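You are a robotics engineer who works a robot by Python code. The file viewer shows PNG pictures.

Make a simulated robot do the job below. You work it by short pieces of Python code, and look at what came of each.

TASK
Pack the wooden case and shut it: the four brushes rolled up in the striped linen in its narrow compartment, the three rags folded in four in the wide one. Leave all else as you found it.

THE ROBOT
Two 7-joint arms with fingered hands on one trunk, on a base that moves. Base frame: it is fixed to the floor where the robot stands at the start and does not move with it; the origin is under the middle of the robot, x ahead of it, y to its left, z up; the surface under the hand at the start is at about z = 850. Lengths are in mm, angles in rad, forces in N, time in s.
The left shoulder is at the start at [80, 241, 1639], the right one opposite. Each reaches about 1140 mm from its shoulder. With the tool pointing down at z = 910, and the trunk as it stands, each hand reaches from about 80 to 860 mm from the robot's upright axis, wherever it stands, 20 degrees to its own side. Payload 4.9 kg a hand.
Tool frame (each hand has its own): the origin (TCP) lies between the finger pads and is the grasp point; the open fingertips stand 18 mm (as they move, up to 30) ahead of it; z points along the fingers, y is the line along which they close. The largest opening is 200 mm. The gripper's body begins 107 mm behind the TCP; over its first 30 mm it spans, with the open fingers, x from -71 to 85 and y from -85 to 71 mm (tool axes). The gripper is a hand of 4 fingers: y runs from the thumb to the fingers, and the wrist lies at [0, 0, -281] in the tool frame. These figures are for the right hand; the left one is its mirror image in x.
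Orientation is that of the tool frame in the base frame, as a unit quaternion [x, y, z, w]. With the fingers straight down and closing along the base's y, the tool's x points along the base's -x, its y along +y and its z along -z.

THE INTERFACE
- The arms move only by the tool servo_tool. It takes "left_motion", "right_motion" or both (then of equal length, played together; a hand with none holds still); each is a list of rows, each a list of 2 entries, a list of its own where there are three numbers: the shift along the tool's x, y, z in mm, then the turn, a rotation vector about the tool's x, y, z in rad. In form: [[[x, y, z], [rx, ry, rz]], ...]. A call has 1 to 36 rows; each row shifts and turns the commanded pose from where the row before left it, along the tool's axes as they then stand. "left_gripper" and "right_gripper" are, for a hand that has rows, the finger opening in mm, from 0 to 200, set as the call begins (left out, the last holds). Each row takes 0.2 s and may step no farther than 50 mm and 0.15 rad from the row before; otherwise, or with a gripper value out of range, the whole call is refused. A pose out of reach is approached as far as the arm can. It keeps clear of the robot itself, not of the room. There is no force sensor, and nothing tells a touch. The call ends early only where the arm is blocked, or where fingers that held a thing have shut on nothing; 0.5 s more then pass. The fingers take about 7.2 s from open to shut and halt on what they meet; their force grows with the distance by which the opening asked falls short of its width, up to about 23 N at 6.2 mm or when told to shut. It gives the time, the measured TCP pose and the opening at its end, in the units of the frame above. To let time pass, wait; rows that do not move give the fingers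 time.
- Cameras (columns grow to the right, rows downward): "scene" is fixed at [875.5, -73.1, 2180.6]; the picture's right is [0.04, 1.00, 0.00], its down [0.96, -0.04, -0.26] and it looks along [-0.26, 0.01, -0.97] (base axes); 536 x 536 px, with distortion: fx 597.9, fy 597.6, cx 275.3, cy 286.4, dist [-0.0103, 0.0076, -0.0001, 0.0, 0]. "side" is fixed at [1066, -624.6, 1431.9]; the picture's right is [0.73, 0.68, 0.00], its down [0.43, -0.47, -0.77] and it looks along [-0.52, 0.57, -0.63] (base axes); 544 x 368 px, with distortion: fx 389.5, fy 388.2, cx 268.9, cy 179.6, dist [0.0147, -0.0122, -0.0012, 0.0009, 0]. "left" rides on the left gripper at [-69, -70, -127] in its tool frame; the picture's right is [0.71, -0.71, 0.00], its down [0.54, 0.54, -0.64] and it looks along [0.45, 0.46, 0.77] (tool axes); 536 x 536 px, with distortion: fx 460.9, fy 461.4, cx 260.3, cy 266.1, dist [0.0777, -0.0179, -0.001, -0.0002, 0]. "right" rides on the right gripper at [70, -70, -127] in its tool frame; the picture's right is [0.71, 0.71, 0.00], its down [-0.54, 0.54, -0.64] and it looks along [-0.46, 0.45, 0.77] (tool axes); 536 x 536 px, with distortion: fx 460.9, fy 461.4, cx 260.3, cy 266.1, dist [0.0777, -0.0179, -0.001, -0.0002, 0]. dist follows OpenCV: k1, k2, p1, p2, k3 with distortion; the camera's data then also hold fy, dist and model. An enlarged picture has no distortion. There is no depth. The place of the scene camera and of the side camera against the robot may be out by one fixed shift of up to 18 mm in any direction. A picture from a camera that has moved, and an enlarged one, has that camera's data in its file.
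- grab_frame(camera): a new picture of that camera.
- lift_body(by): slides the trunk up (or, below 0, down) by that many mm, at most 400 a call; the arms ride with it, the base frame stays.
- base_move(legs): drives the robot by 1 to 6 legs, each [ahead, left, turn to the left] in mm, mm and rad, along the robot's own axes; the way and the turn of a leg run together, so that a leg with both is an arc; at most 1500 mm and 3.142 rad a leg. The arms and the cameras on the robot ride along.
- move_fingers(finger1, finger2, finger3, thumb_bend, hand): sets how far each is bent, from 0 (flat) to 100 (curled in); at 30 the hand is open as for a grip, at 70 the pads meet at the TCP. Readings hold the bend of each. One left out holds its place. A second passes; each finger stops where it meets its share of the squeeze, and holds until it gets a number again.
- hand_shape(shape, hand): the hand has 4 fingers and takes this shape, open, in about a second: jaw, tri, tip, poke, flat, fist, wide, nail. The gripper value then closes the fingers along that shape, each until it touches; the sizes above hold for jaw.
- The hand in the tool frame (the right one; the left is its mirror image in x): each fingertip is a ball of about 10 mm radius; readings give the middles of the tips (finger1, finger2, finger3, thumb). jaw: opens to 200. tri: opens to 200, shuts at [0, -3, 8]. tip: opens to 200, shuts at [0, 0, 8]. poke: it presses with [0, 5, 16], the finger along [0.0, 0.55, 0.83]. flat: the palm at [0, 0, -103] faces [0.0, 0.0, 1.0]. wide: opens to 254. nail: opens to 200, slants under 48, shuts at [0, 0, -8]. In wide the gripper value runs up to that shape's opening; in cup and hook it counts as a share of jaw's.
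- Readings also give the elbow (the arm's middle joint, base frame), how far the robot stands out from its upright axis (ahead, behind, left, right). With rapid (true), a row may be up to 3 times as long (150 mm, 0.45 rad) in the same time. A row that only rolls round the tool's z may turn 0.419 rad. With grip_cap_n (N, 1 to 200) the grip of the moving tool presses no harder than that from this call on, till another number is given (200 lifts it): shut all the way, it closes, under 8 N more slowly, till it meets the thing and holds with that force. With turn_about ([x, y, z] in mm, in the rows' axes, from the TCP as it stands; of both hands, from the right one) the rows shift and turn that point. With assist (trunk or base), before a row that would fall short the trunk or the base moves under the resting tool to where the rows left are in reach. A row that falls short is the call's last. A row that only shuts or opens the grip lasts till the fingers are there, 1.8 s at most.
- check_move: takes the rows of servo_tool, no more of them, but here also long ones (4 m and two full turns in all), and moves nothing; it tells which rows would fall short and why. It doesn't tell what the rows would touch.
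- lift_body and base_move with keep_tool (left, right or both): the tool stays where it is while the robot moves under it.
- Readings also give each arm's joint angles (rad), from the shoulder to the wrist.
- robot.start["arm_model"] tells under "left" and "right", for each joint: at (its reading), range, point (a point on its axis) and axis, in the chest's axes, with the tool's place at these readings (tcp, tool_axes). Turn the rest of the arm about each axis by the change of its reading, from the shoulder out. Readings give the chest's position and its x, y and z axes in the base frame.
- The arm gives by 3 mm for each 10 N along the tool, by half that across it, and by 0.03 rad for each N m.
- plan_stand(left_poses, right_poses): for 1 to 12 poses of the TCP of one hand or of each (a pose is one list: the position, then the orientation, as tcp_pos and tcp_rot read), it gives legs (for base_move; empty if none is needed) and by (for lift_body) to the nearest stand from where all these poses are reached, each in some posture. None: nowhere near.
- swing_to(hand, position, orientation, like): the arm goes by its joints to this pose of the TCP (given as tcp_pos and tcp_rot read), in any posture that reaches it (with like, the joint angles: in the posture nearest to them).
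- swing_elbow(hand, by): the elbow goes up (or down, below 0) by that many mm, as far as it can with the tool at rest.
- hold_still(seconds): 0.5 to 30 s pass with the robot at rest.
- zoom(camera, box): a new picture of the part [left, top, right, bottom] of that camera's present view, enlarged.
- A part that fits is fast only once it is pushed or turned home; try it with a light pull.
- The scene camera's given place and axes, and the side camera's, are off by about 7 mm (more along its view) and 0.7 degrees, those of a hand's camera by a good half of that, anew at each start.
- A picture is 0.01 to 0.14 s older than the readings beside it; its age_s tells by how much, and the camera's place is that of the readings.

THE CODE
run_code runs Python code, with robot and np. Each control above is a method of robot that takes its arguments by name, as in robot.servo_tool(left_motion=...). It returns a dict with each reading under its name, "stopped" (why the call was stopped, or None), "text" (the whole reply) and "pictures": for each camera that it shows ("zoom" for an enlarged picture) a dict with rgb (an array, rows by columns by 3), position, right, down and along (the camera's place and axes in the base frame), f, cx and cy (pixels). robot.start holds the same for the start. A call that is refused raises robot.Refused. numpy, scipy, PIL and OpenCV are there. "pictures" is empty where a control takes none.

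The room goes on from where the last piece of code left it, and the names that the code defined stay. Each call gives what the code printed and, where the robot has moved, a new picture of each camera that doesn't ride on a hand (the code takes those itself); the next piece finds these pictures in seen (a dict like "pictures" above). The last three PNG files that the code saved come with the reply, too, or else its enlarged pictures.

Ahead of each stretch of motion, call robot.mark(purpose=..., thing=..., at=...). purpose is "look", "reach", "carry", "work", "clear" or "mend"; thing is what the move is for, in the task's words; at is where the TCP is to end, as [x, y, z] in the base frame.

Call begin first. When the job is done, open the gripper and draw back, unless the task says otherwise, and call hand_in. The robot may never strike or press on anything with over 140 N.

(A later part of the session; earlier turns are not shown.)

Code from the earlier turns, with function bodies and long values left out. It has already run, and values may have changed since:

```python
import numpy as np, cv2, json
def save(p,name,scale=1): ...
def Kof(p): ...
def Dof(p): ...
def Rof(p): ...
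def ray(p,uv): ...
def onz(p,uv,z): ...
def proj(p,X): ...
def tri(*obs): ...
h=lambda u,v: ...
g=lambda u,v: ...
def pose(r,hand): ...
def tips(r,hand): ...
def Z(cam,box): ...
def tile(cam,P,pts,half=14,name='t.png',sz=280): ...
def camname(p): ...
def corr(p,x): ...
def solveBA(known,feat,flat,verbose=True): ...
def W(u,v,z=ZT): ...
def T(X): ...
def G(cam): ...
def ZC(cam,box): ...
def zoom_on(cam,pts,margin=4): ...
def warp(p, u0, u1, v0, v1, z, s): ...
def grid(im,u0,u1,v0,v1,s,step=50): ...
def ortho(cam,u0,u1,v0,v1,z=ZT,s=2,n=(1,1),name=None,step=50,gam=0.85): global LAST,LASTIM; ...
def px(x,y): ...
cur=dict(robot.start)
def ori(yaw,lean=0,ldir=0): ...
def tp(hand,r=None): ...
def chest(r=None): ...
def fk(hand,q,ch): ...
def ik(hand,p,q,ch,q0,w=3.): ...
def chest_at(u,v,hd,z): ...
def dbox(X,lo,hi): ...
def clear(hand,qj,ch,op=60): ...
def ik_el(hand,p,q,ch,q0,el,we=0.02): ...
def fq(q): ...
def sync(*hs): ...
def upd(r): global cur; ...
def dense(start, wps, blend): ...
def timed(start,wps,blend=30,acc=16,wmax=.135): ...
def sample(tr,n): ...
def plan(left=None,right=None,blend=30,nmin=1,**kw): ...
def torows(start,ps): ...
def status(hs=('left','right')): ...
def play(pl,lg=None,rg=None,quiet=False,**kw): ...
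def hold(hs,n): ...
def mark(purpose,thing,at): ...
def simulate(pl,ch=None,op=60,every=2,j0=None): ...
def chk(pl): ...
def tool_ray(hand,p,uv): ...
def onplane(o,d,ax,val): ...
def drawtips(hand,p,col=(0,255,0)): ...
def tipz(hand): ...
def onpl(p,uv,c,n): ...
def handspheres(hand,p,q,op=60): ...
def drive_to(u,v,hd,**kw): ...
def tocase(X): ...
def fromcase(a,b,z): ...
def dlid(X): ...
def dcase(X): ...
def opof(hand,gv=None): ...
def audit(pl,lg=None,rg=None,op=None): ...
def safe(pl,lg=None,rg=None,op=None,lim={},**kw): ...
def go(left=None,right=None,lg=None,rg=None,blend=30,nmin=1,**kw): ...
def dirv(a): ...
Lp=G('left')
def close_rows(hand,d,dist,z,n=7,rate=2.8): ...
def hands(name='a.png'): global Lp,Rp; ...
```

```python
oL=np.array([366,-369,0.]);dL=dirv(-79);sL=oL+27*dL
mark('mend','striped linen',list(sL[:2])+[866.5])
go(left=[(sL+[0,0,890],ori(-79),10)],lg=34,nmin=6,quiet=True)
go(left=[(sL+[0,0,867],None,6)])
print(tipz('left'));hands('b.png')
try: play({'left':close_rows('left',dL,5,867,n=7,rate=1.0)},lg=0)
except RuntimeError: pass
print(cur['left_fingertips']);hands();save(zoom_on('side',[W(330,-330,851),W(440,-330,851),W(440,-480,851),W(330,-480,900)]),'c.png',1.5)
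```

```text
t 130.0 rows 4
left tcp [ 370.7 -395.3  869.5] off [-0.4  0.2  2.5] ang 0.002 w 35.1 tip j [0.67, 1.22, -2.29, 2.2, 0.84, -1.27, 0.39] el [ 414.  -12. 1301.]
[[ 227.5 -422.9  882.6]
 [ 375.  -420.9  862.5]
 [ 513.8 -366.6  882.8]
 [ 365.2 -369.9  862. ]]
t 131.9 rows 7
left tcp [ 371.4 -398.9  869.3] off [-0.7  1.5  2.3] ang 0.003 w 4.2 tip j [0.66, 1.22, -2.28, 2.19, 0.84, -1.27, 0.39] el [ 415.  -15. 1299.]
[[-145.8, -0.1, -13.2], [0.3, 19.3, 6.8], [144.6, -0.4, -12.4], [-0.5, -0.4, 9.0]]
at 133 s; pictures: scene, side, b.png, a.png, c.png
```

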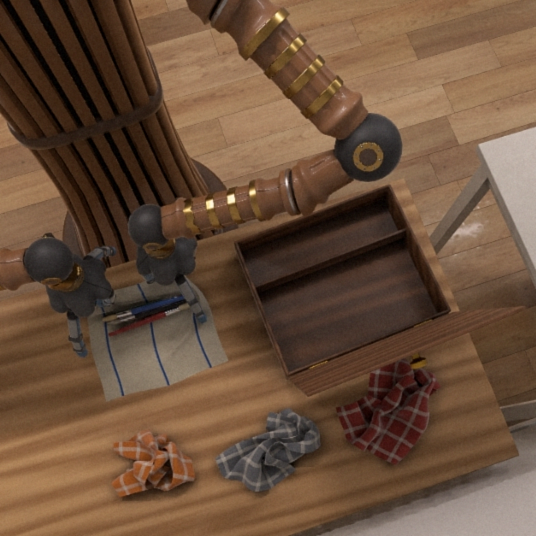

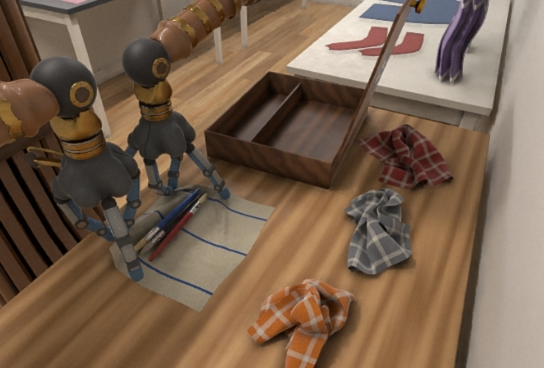

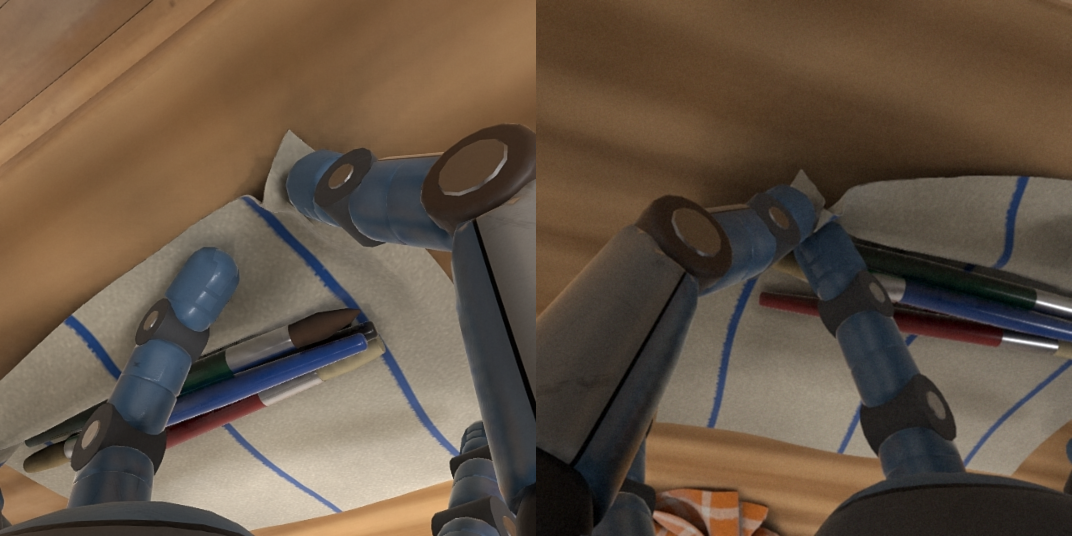

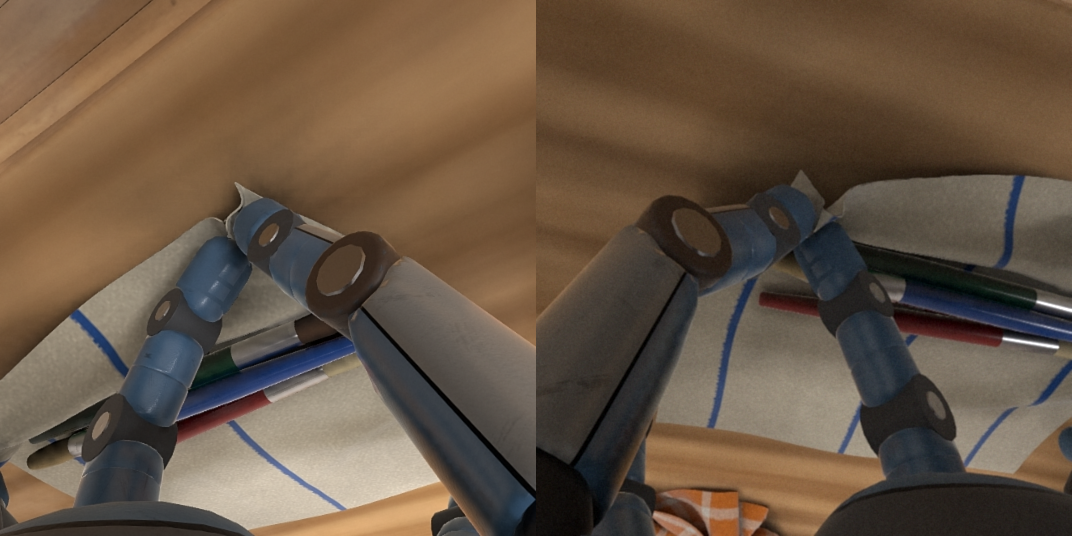

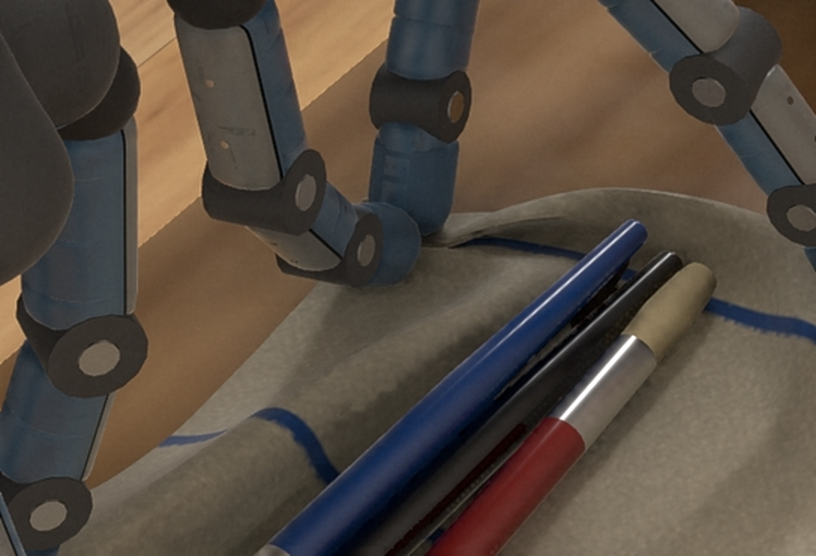

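```python
mark('work','striped linen',[392,-392,903])
try: go(left=[([372,-400,872],None,2),([376,-399,886],None,6),([392,-392,904],None,10)])
except RuntimeError: pass
print(cur['left_fingertips'])
hands();save(zoom_on('side',[W(330,-330,851),W(500,-330,851),W(500,-630,851),W(330,-630,930)]),'c.png',1.5)
```

```text
t 135.1 rows 8
left tcp [ 391.7 -391.8  903.4] off [-0.3  0.2 -0.6] ang 0.001 w 4.2 tip j [0.68, 1.28, -2.22, 2.23, 0.92, -1.28, 0.36] el [ 422.   -4. 1329.]
[[-115.9, -0.2, 5.8], [-0.9, 15.0, 5.9], [116.2, -0.5, 6.1], [-0.5, -1.4, 6.3]]
at 135 s; pictures: scene, side, a.png, c.png
```

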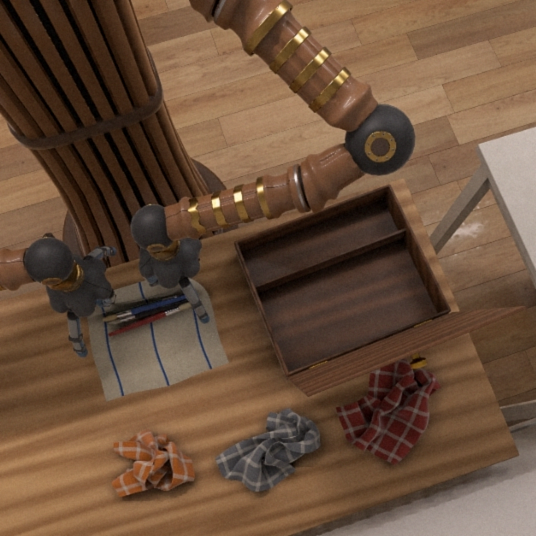

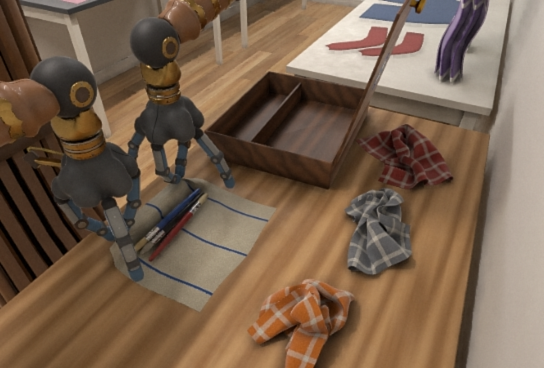

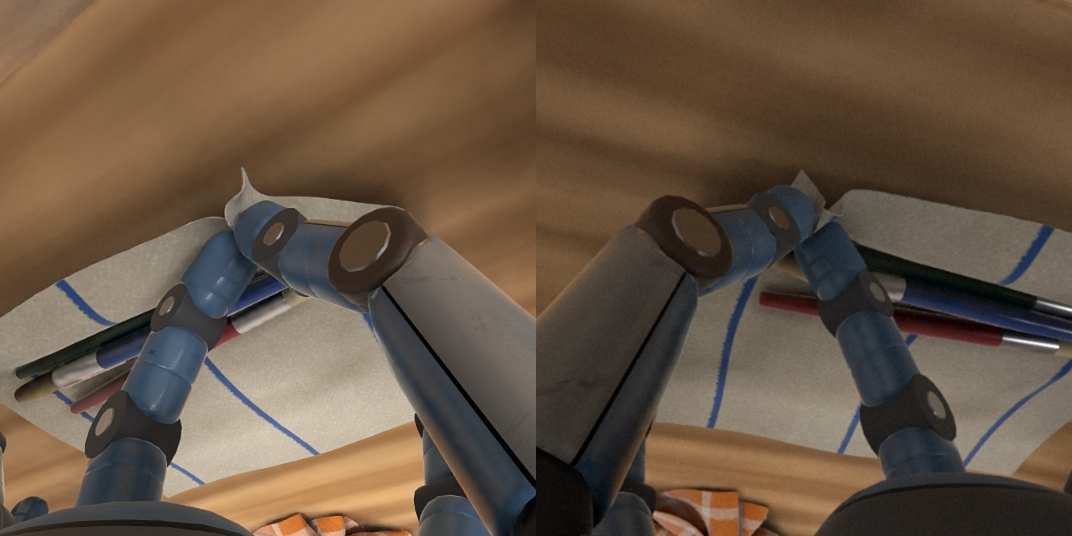

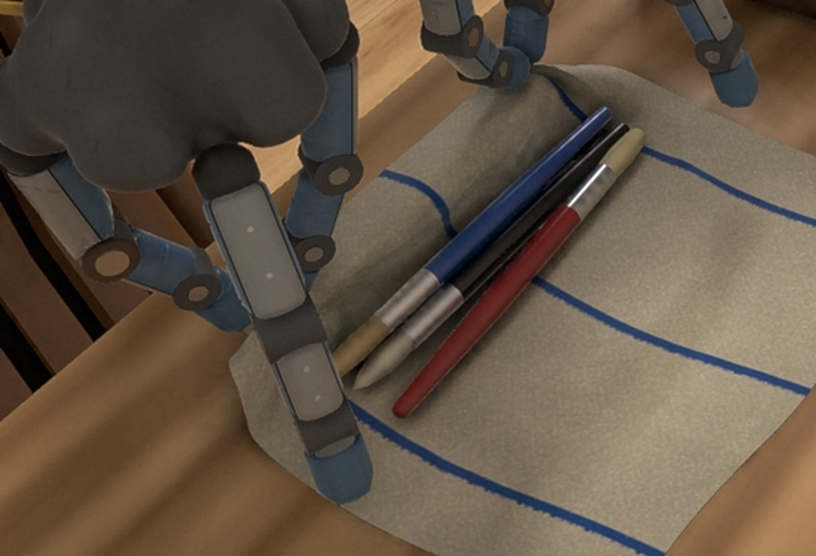

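```python
mark('work','striped linen',[464,-390,898])
go(left=[([418,-389,914],ori(-79,6,0),10),([445,-388,910],ori(-79,10,0),10),([464,-388,898],ori(-79,10,0),8)],right=[([418,-584,918],ori(60,6,0),10),([448,-585,914],ori(60,10,0),10),([470,-585,897],ori(60,10,0),8)])
hands();save(zoom_on('side',[W(380,-330,851),W(540,-330,851),W(540,-630,851),W(380,-630,930)]),'c.png',1.5)
```

```text
t 137.7 rows 10
left tcp [ 463.7 -387.6  897.1] off [-0.3  0.4 -0.9] ang 0.003 w 4.2 tip j [0.64, 1.31, -2.11, 1.96, 1.28, -1.22, 0.03] el [ 436.  -15. 1344.]
right tcp [ 469.6 -586.3  895.8] off [-0.4 -1.3 -1.2] ang 0.006 w 0.0 tip j [0.84, 0.95, -1.89, 1.95, 1.04, -1.61, 0.18] el [ 344. -962. 1209.]
at 138 s; pictures: scene, side, a.png, c.png
```

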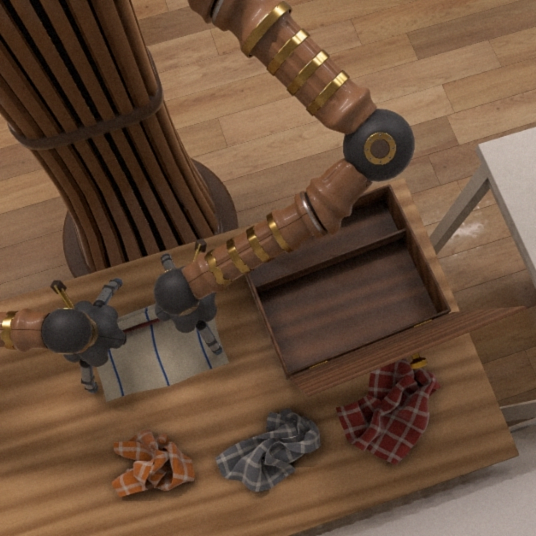

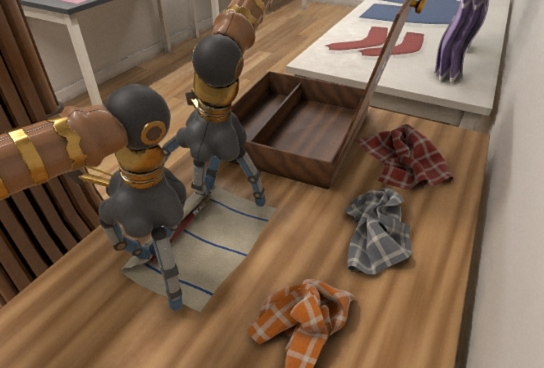

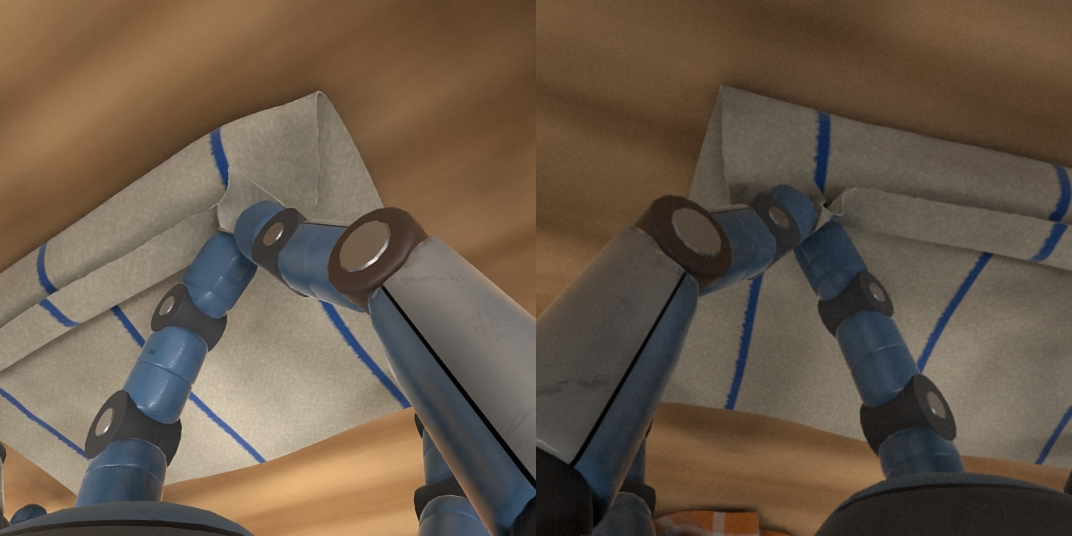

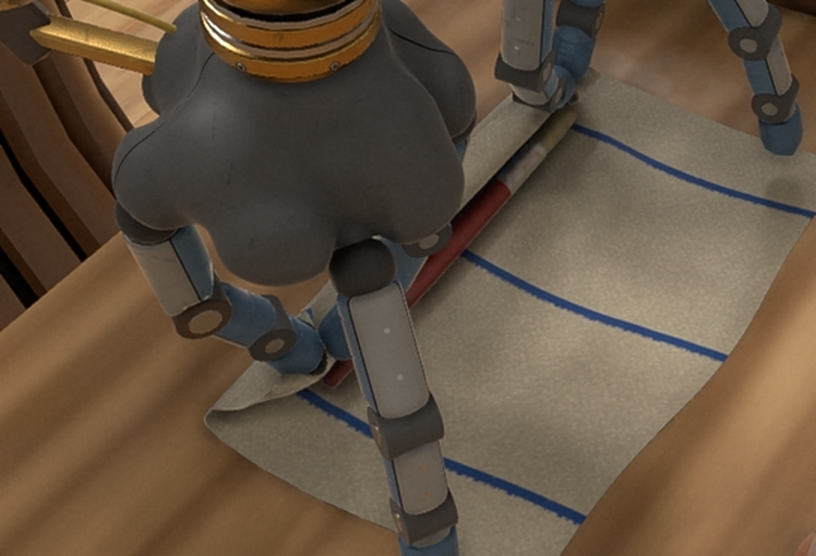

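```python
mark('clear','striped linen',[560,-330,960])
go(left=[([468,-388,893],ori(-79,8,0),2)],right=[([473,-585,891],ori(60,8,0),2)],lg=30,rg=30,nmin=6,quiet=True)
go(left=[([485,-385,920],ori(-79),12),([540,-345,975],None,30)],right=[([490,-588,918],ori(60),12),([550,-660,960],None,30)])
ortho('scene',380,630,-650,-320,z=865,s=3,name='b.png',step=20);
hands();save(zoom_on('side',[W(380,-330,851),W(540,-330,851),W(540,-630,851),W(380,-630,900)]),'c.png',1.5)
```

```text
t 141.4 rows 8
left tcp [ 540.2 -344.8  974.3] off [ 0.2  0.2 -0.7] ang 0.004 w 31.5 tip j [0.74, 1.46, -2.03, 2.04, 1.24, -1.22, 0.01] el [ 426.   27. 1410.]
right tcp [ 550.1 -661.5  958.9] off [ 0.1 -1.5 -1.1] ang 0.004 w 30.0 tip j [0.95, 1.08, -1.82, 2.01, 1.02, -1.58, 0.08] el [  335. -1018.  1260.]
at 141 s; pictures: scene, side, b.png, a.png, c.png
```

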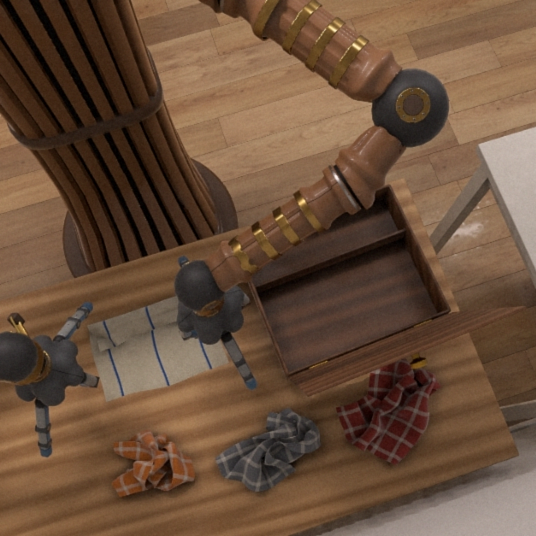

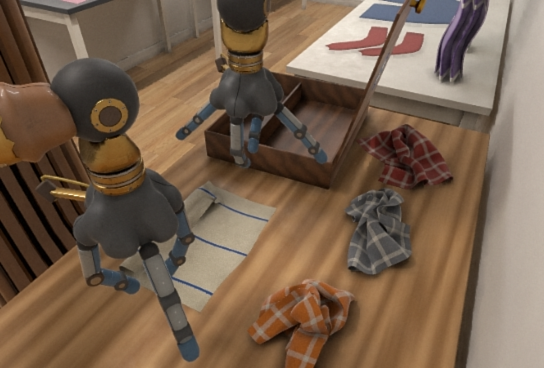

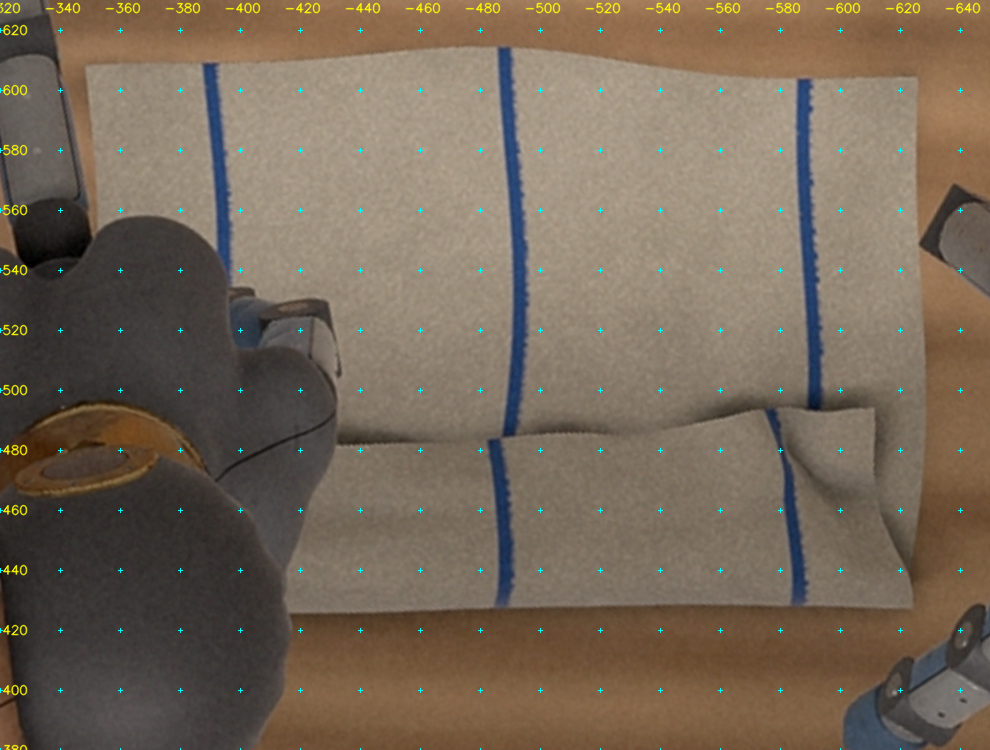

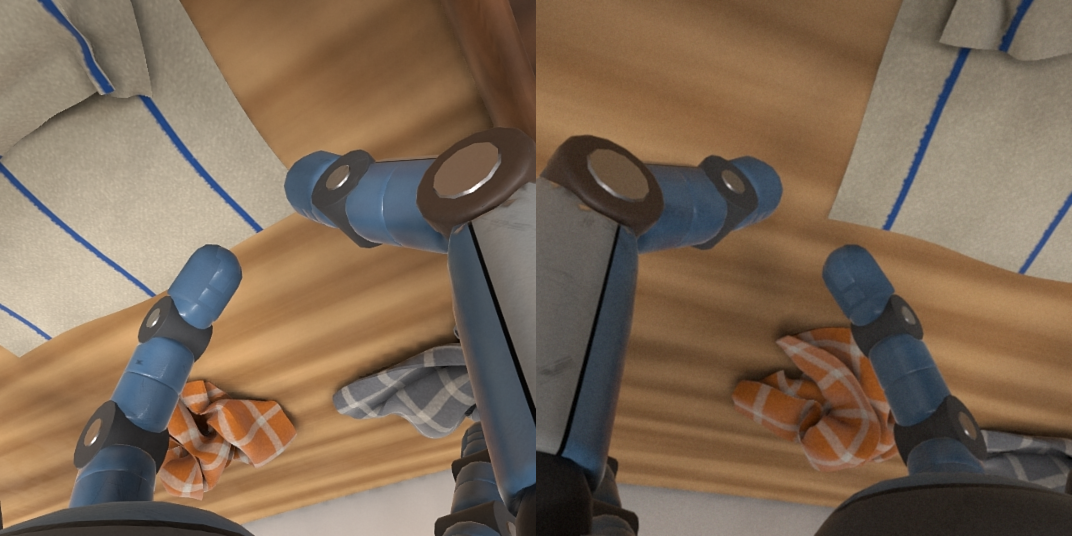

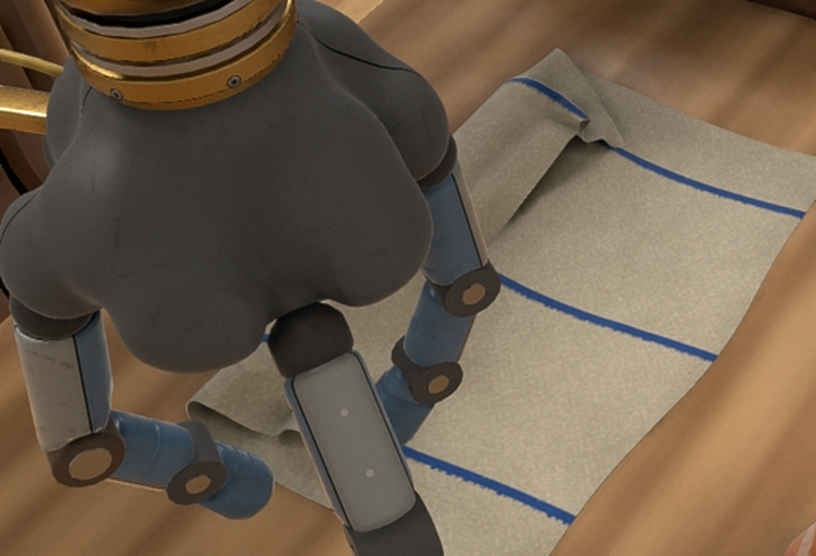

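```python
def try_play(*a,**k):
    try: return play(*a,**k)
    except RuntimeError: return None
oL=np.array([595,-361,0.]);dL=dirv(-106);sL=oL+28*dL
oR=np.array([589,-617,0.]);dR=dirv(106);sR=oR+28*dR
mark('reach','striped linen',list(sL[:2])+[867])
go(left=[(sL+[0,0,900],ori(-106),30),(sL+[0,0,867],None,7)],right=[(sR+[0,0,900],ori(106),30),(sR+[0,0,867],None,7)],lg=36,rg=36,blend=20)
print(tipz('left'),tipz('right'));hands('b.png')
mark('work','striped linen',list(sL[:2])+[867])
try_play({'left':close_rows('left',dL,10,867,n=8,rate=1.7),'right':close_rows('right',dR,10,867,n=8,rate=1.7)},lg=0,rg=0)
print(cur['left_fingertips'],cur['right_fingertips']);hands()
```

```text
t 144.5 rows 13
left tcp [ 587.6 -387.7  869.5] off [0.3 0.2 2.5] ang 0.005 w 37.4 tip j [0.54, 1.34, -2.12, 1.72, 1.21, -1.08, -0.51] el [ 460.  -50. 1358.]
right tcp [ 581.4 -591.6  869.1] off [ 0.1 -1.5  2.1] ang 0.003 w 36.8 tip j [0.7, 1.1, -1.93, 1.75, 1.03, -1.34, -0.65] el [ 401. -948. 1267.]
[[ 447.9 -347.6  881.8]
 [ 580.1 -414.2  862.7]
 [ 728.2 -427.6  883. ]
 [ 594.6 -361.3  862.1]] [[ 440.7 -632.6  882.8]
 [ 574.  -565.8  860.6]
 [ 721.2 -551.6  882.3]
 [ 588.7 -617.7  862. ]]
t 146.6 rows 8
left tcp [ 585.  -398.5  868.7] off [ 0.5 -1.   1.7] ang 0.003 w 4.8 tip j [0.52, 1.34, -2.12, 1.73, 1.22, -1.08, -0.49] el [ 464.  -57. 1358.]
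right tcp [ 579.1 -582.2  868.4] off [ 0.5 -1.7  1.4] ang 0.002 w 4.8 tip j [0.69, 1.1, -1.92, 1.75, 1.02, -1.35, -0.63] el [ 404. -943. 1264.]
[[-139.1, -0.2, -6.9], [-0.4, 16.6, 6.2], [141.2, 0.0, -8.8], [0.2, -2.1, 6.7]] [[142.1, 0.1, -9.7], [-0.2, 17.2, 5.4], [-140.8, 0.2, -9.7], [0.2, -1.1, 7.0]]
at 147 s; pictures: scene, side, b.png, a.png
```

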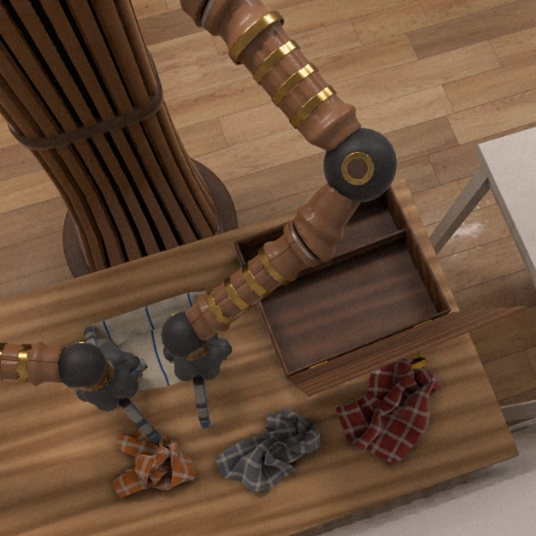

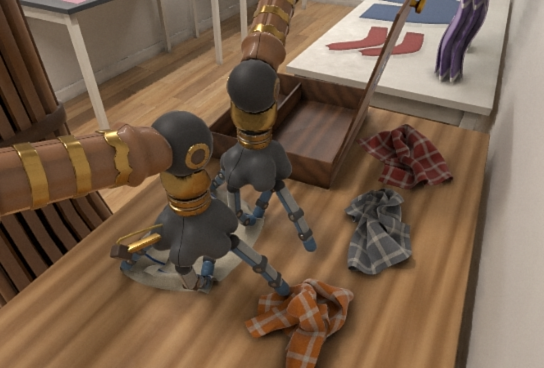

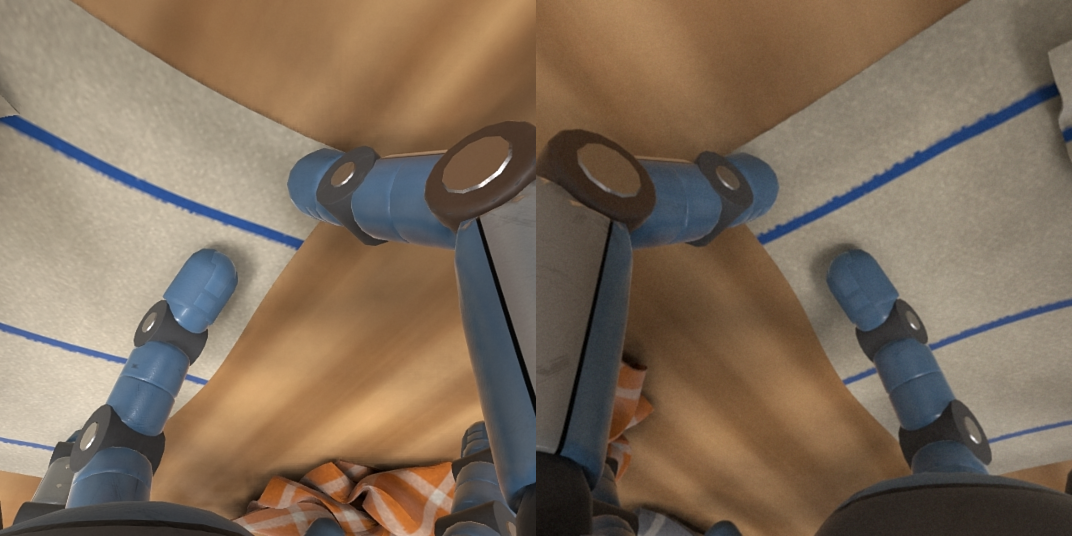

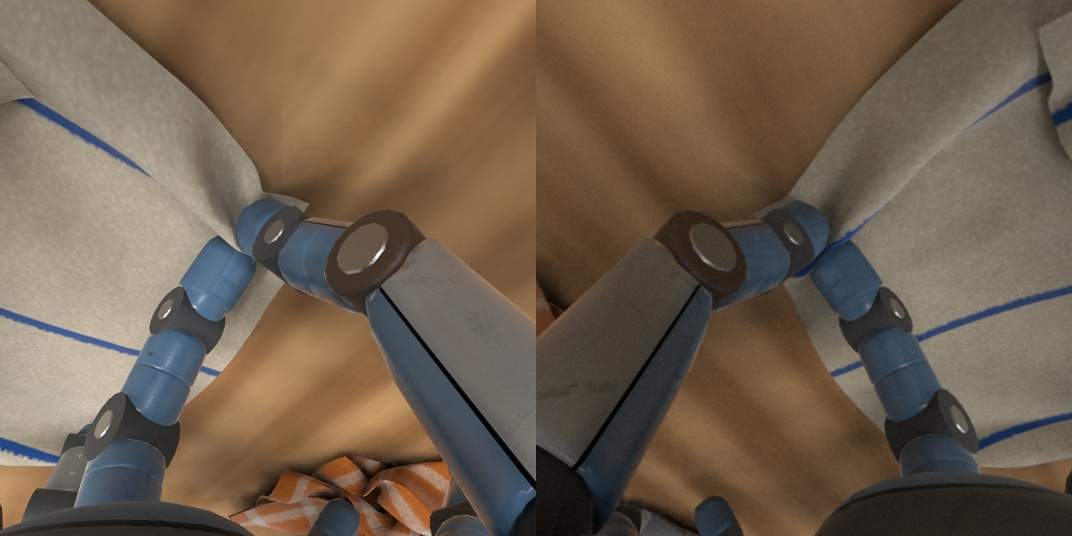

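```python
mark('work','striped linen',[470,-396,966])
go(left=[([582,-398,880],None,6),([562,-397,910],ori(-102),15),([525,-396,948],ori(-98),18),([470,-396,966],ori(-95),18)],right=[([576,-581,880],None,6),([558,-582,909],ori(102),15),([522,-583,945],ori(98),18),([470,-583,962],ori(95),18)])
hands();save(zoom_on('side',[W(400,-330,851),W(560,-330,851),W(560,-640,851),W(400,-640,960)]),'c.png',1.5)
```

```text
t 150.3 rows 12
left tcp [ 469.8 -395.9  965.4] off [-0.2  0.1 -0.6] ang 0.005 w 5.0 tip j [0.64, 1.43, -2.08, 2.16, 1.14, -1.24, -0.02] el [ 448.   -9. 1398.]
right tcp [ 470.5 -584.4  960.7] off [ 0.5 -1.4 -1.3] ang 0.003 w 5.0 tip j [0.82, 1.12, -1.93, 2.16, 1.0, -1.55, -0.22] el [ 375. -988. 1273.]
at 151 s; pictures: scene, side, a.png, c.png
```

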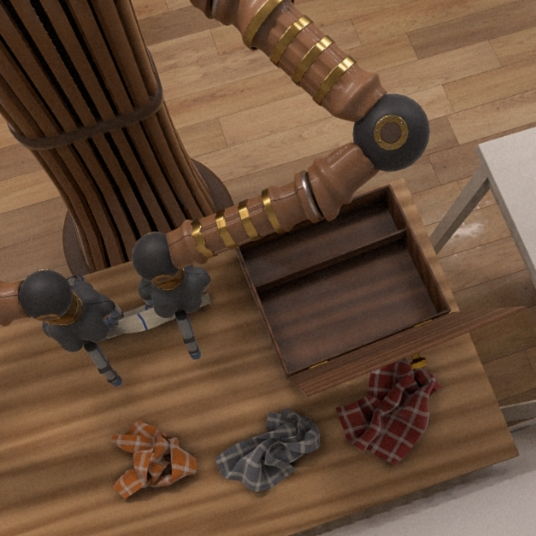

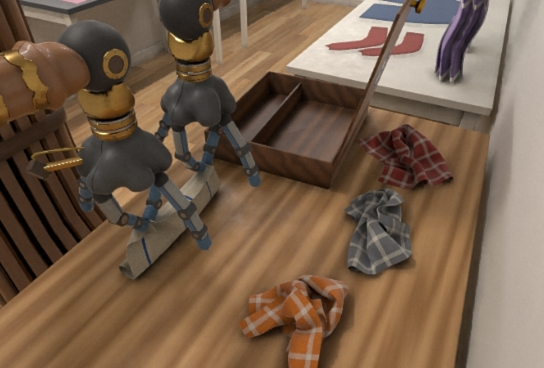

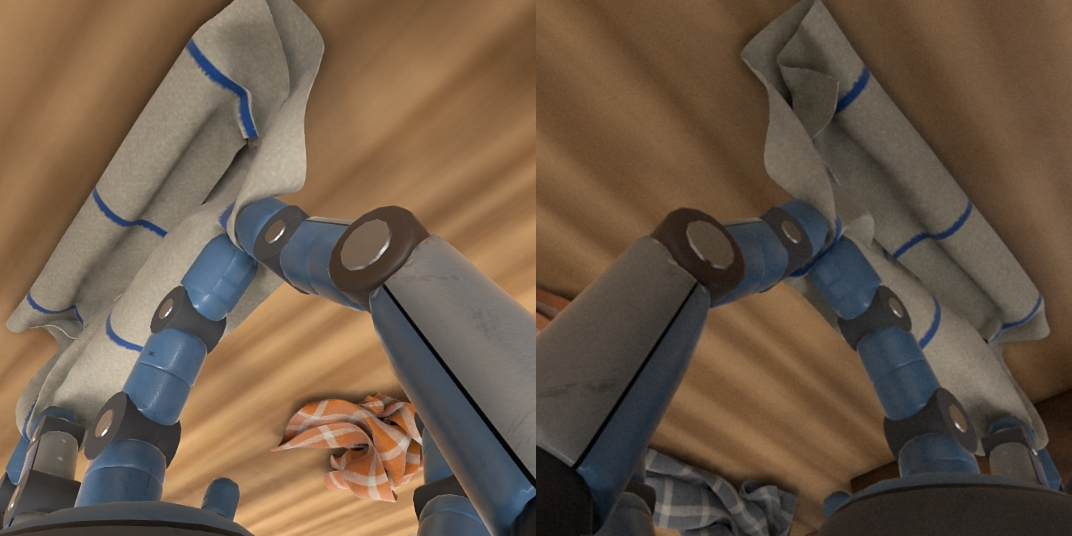

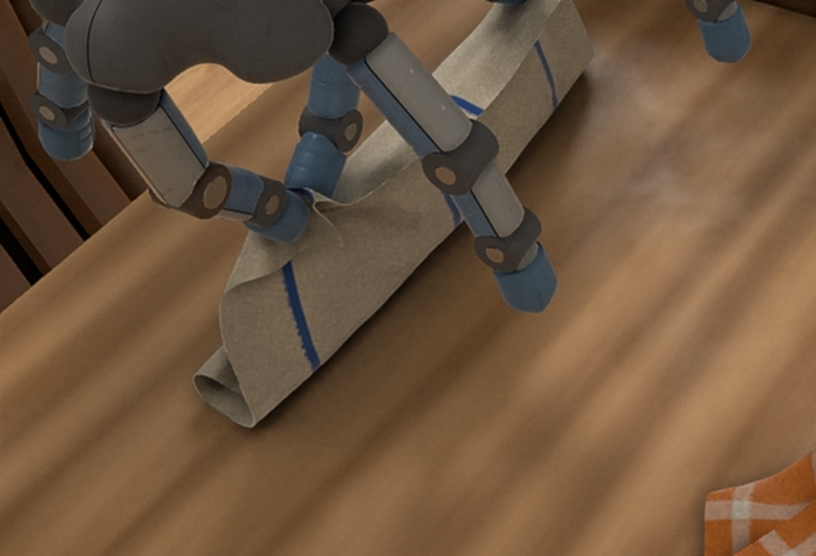

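```python
mark('work','striped linen',[366,-390,890])
go(left=[([425,-391,950],ori(-92,4,180),14),([388,-390,918],ori(-90,7,180),12),([368,-390,892],ori(-90,8,180),8)],right=[([425,-588,947],ori(92,4,180),14),([390,-589,917],ori(90,7,180),12),([371,-589,892],ori(90,8,180),8)])
hands();save(zoom_on('side',[W(350,-330,851),W(520,-330,851),W(520,-640,851),W(350,-640,900)]),'c.png',1.5)
ortho('scene',330,530,-650,-320,z=865,s=3,name='b.png',step=20);
```

```text
t 154.6 rows 12
left tcp [ 367.8 -392.9  891.5] off [-0.2 -2.9 -0.5] ang 0.008 w 5.2 tip j [0.66, 1.25, -2.33, 2.31, 0.66, -1.34, 0.35] el [ 419.  -12. 1311.]
right tcp [ 370.5 -587.3  891.5] off [-0.5  1.7 -0.5] ang 0.009 w 4.8 tip j [0.93, 1.02, -2.27, 2.31, 0.57, -1.52, 0.05] el [  321. -1000.  1223.]
at 155 s; pictures: scene, side, a.png, c.png, b.png
```

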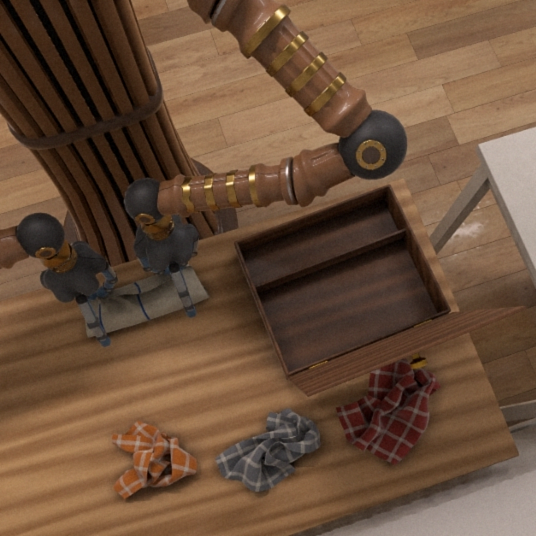

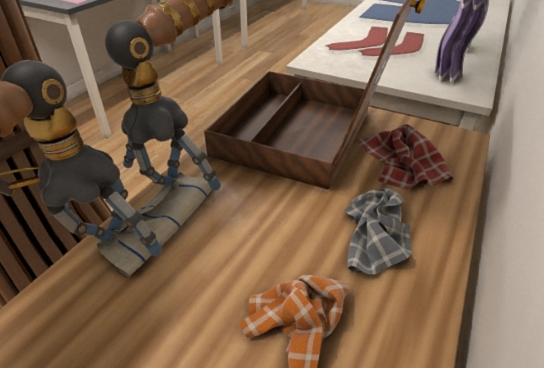

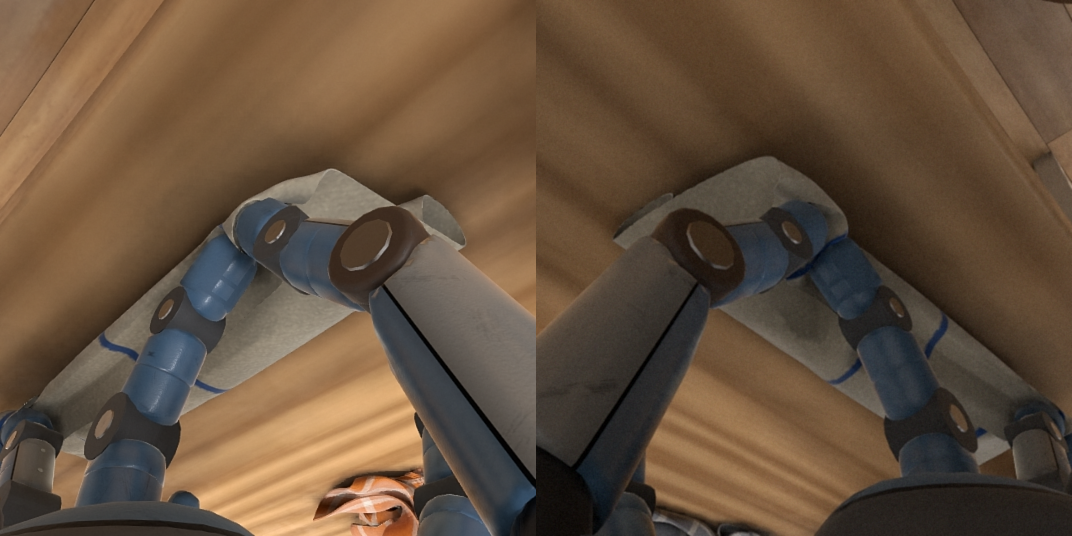

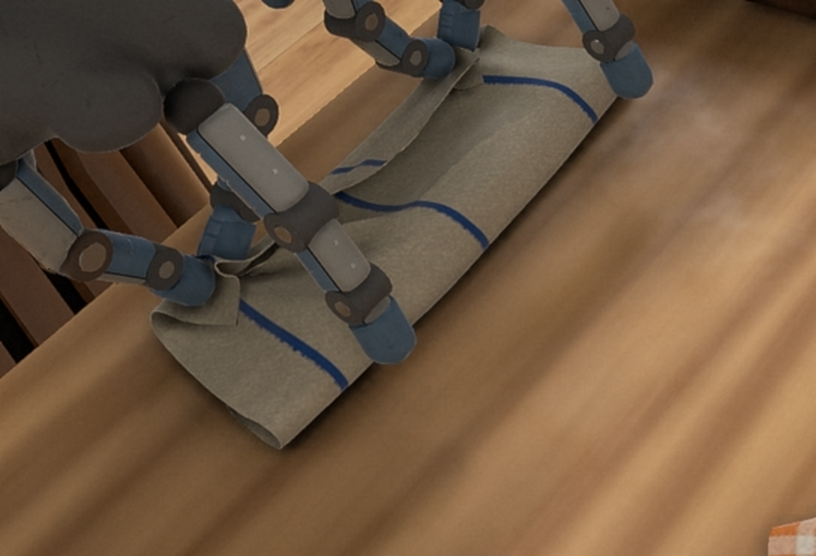

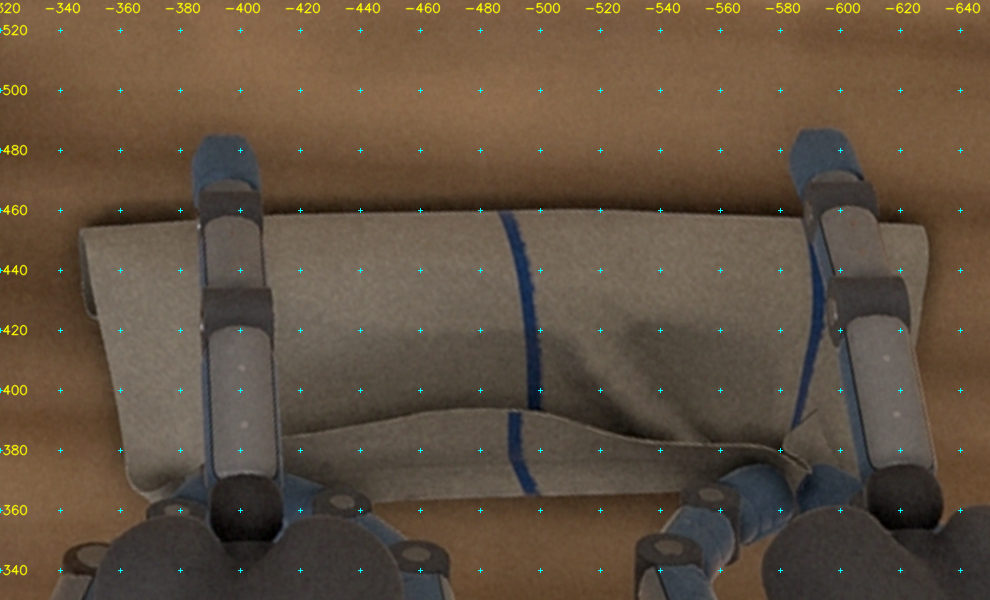

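```python
mark('clear','striped linen',[400,-330,990])
go(left=[([364,-394,886],None,2)],right=[([367,-586,886],None,2)],lg=30,rg=30,nmin=6,quiet=True)
go(left=[([355,-388,915],ori(-90,4,180),12),([400,-320,990],ori(-60),35)],right=[([358,-592,915],ori(90,4,180),12),([450,-760,980],ori(70),35)])
upd(robot.hand_shape(shape='jaw',hand='left'))
hands();save(zoom_on('side',[W(330,-330,851),W(480,-330,851),W(480,-640,851),W(330,-640,900)]),'c.png',1.5)
ortho('scene',320,500,-650,-320,z=865,s=3,name='b.png',step=20);
```

```text
t 159.8 rows 10
left tcp [ 399.1 -320.1  990.3] off [-0.9 -0.1  0.3] ang 0.003 w 30.4 tip j [0.92, 1.37, -2.1, 2.4, 1.03, -1.38, 0.54] el [ 363.   82. 1372.]
right tcp [ 450.3 -761.3  979.4] off [ 0.3 -1.3 -0.6] ang 0.005 w 31.3 tip j [1.27, 1.25, -2.01, 2.29, 1.04, -1.48, -0.1] el [  236. -1113.  1322.]
at 161 s; pictures: scene, side, a.png, c.png, b.png
```

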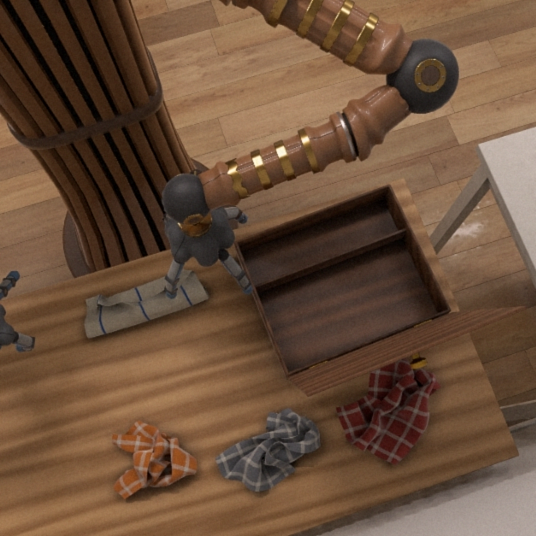

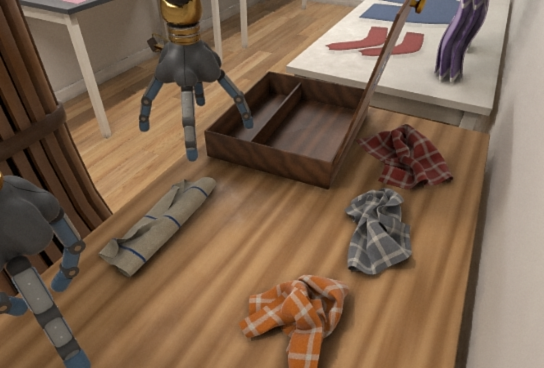

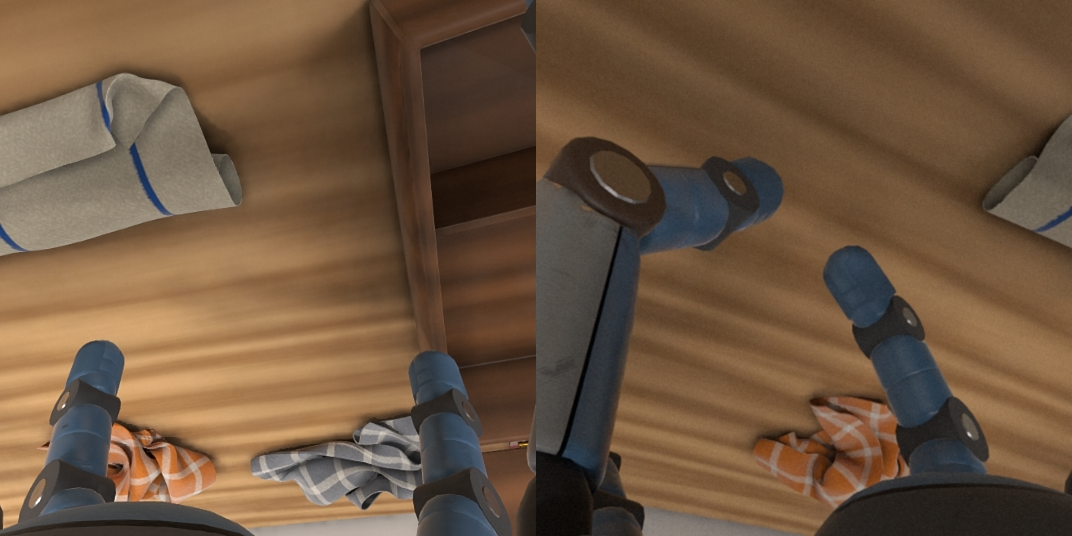

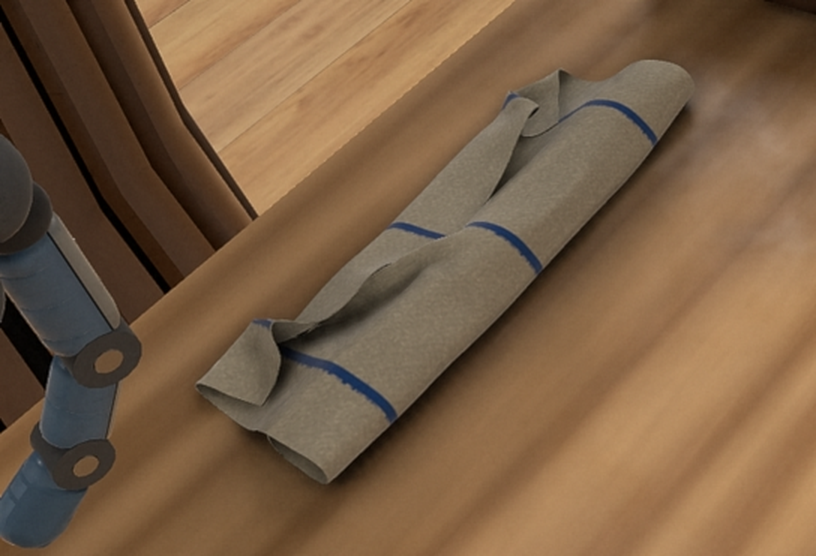

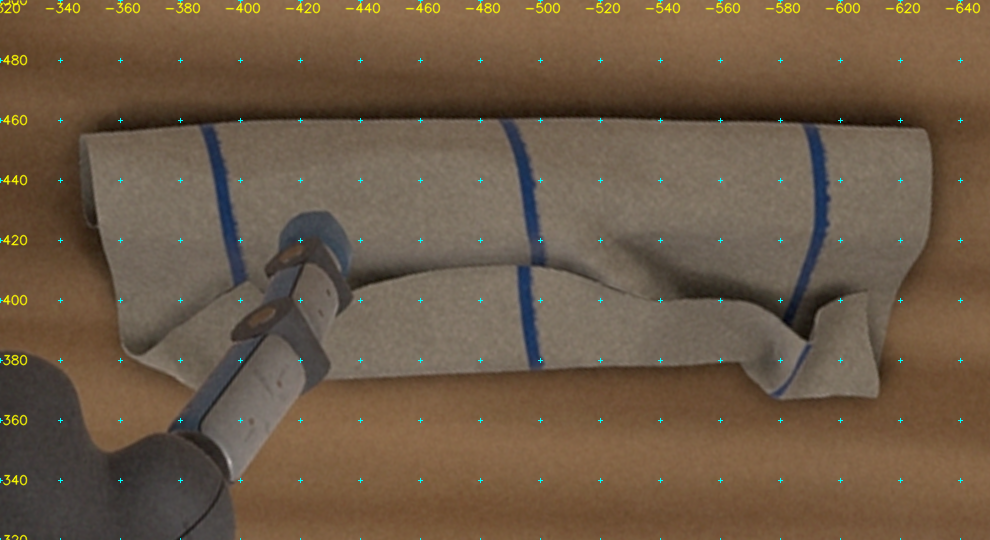

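```python
mark('reach','roll of brushes',[440,-488,872])
go(left=[([440,-470,960],ori(-45),9),([440.5,-488,915],None,6)],lg=68,nmin=19,quiet=True)
go(left=[([440.5,-488,872],None,8)])
hands('b.png')
try_play(hold(['left'],7),lg=30,grip_cap_n=10)
print(cur['left_fingertips']);hands();save(zoom_on('side',[W(330,-330,851),W(480,-330,851),W(480,-640,851),W(330,-640,900)]),'c.png',1.5)
```

```text
t 168.0 rows 6
left tcp [ 440.2 -488.   872. ] off [-0.3 -0.   0. ] ang 0.004 w 67.4 jaw j [0.52, 1.08, -2.04, 1.97, 0.93, -1.39, 0.84] el [ 427.  -84. 1254.]
t 170.1 rows 7
left tcp [ 440.  -488.3  875.2] off [-0.5 -0.3  3.2] ang 0.006 w 42.2 jaw j [0.51, 1.08, -2.03, 1.97, 0.93, -1.4, 0.84] el [ 428.  -85. 1255.]
[[-28.0, -6.1, 6.3], [5.2, 29.5, 7.6], [29.4, 8.3, 7.1], [0.0, -26.9, 6.9]]
at 171 s; pictures: scene, side, b.png, a.png, c.png
```

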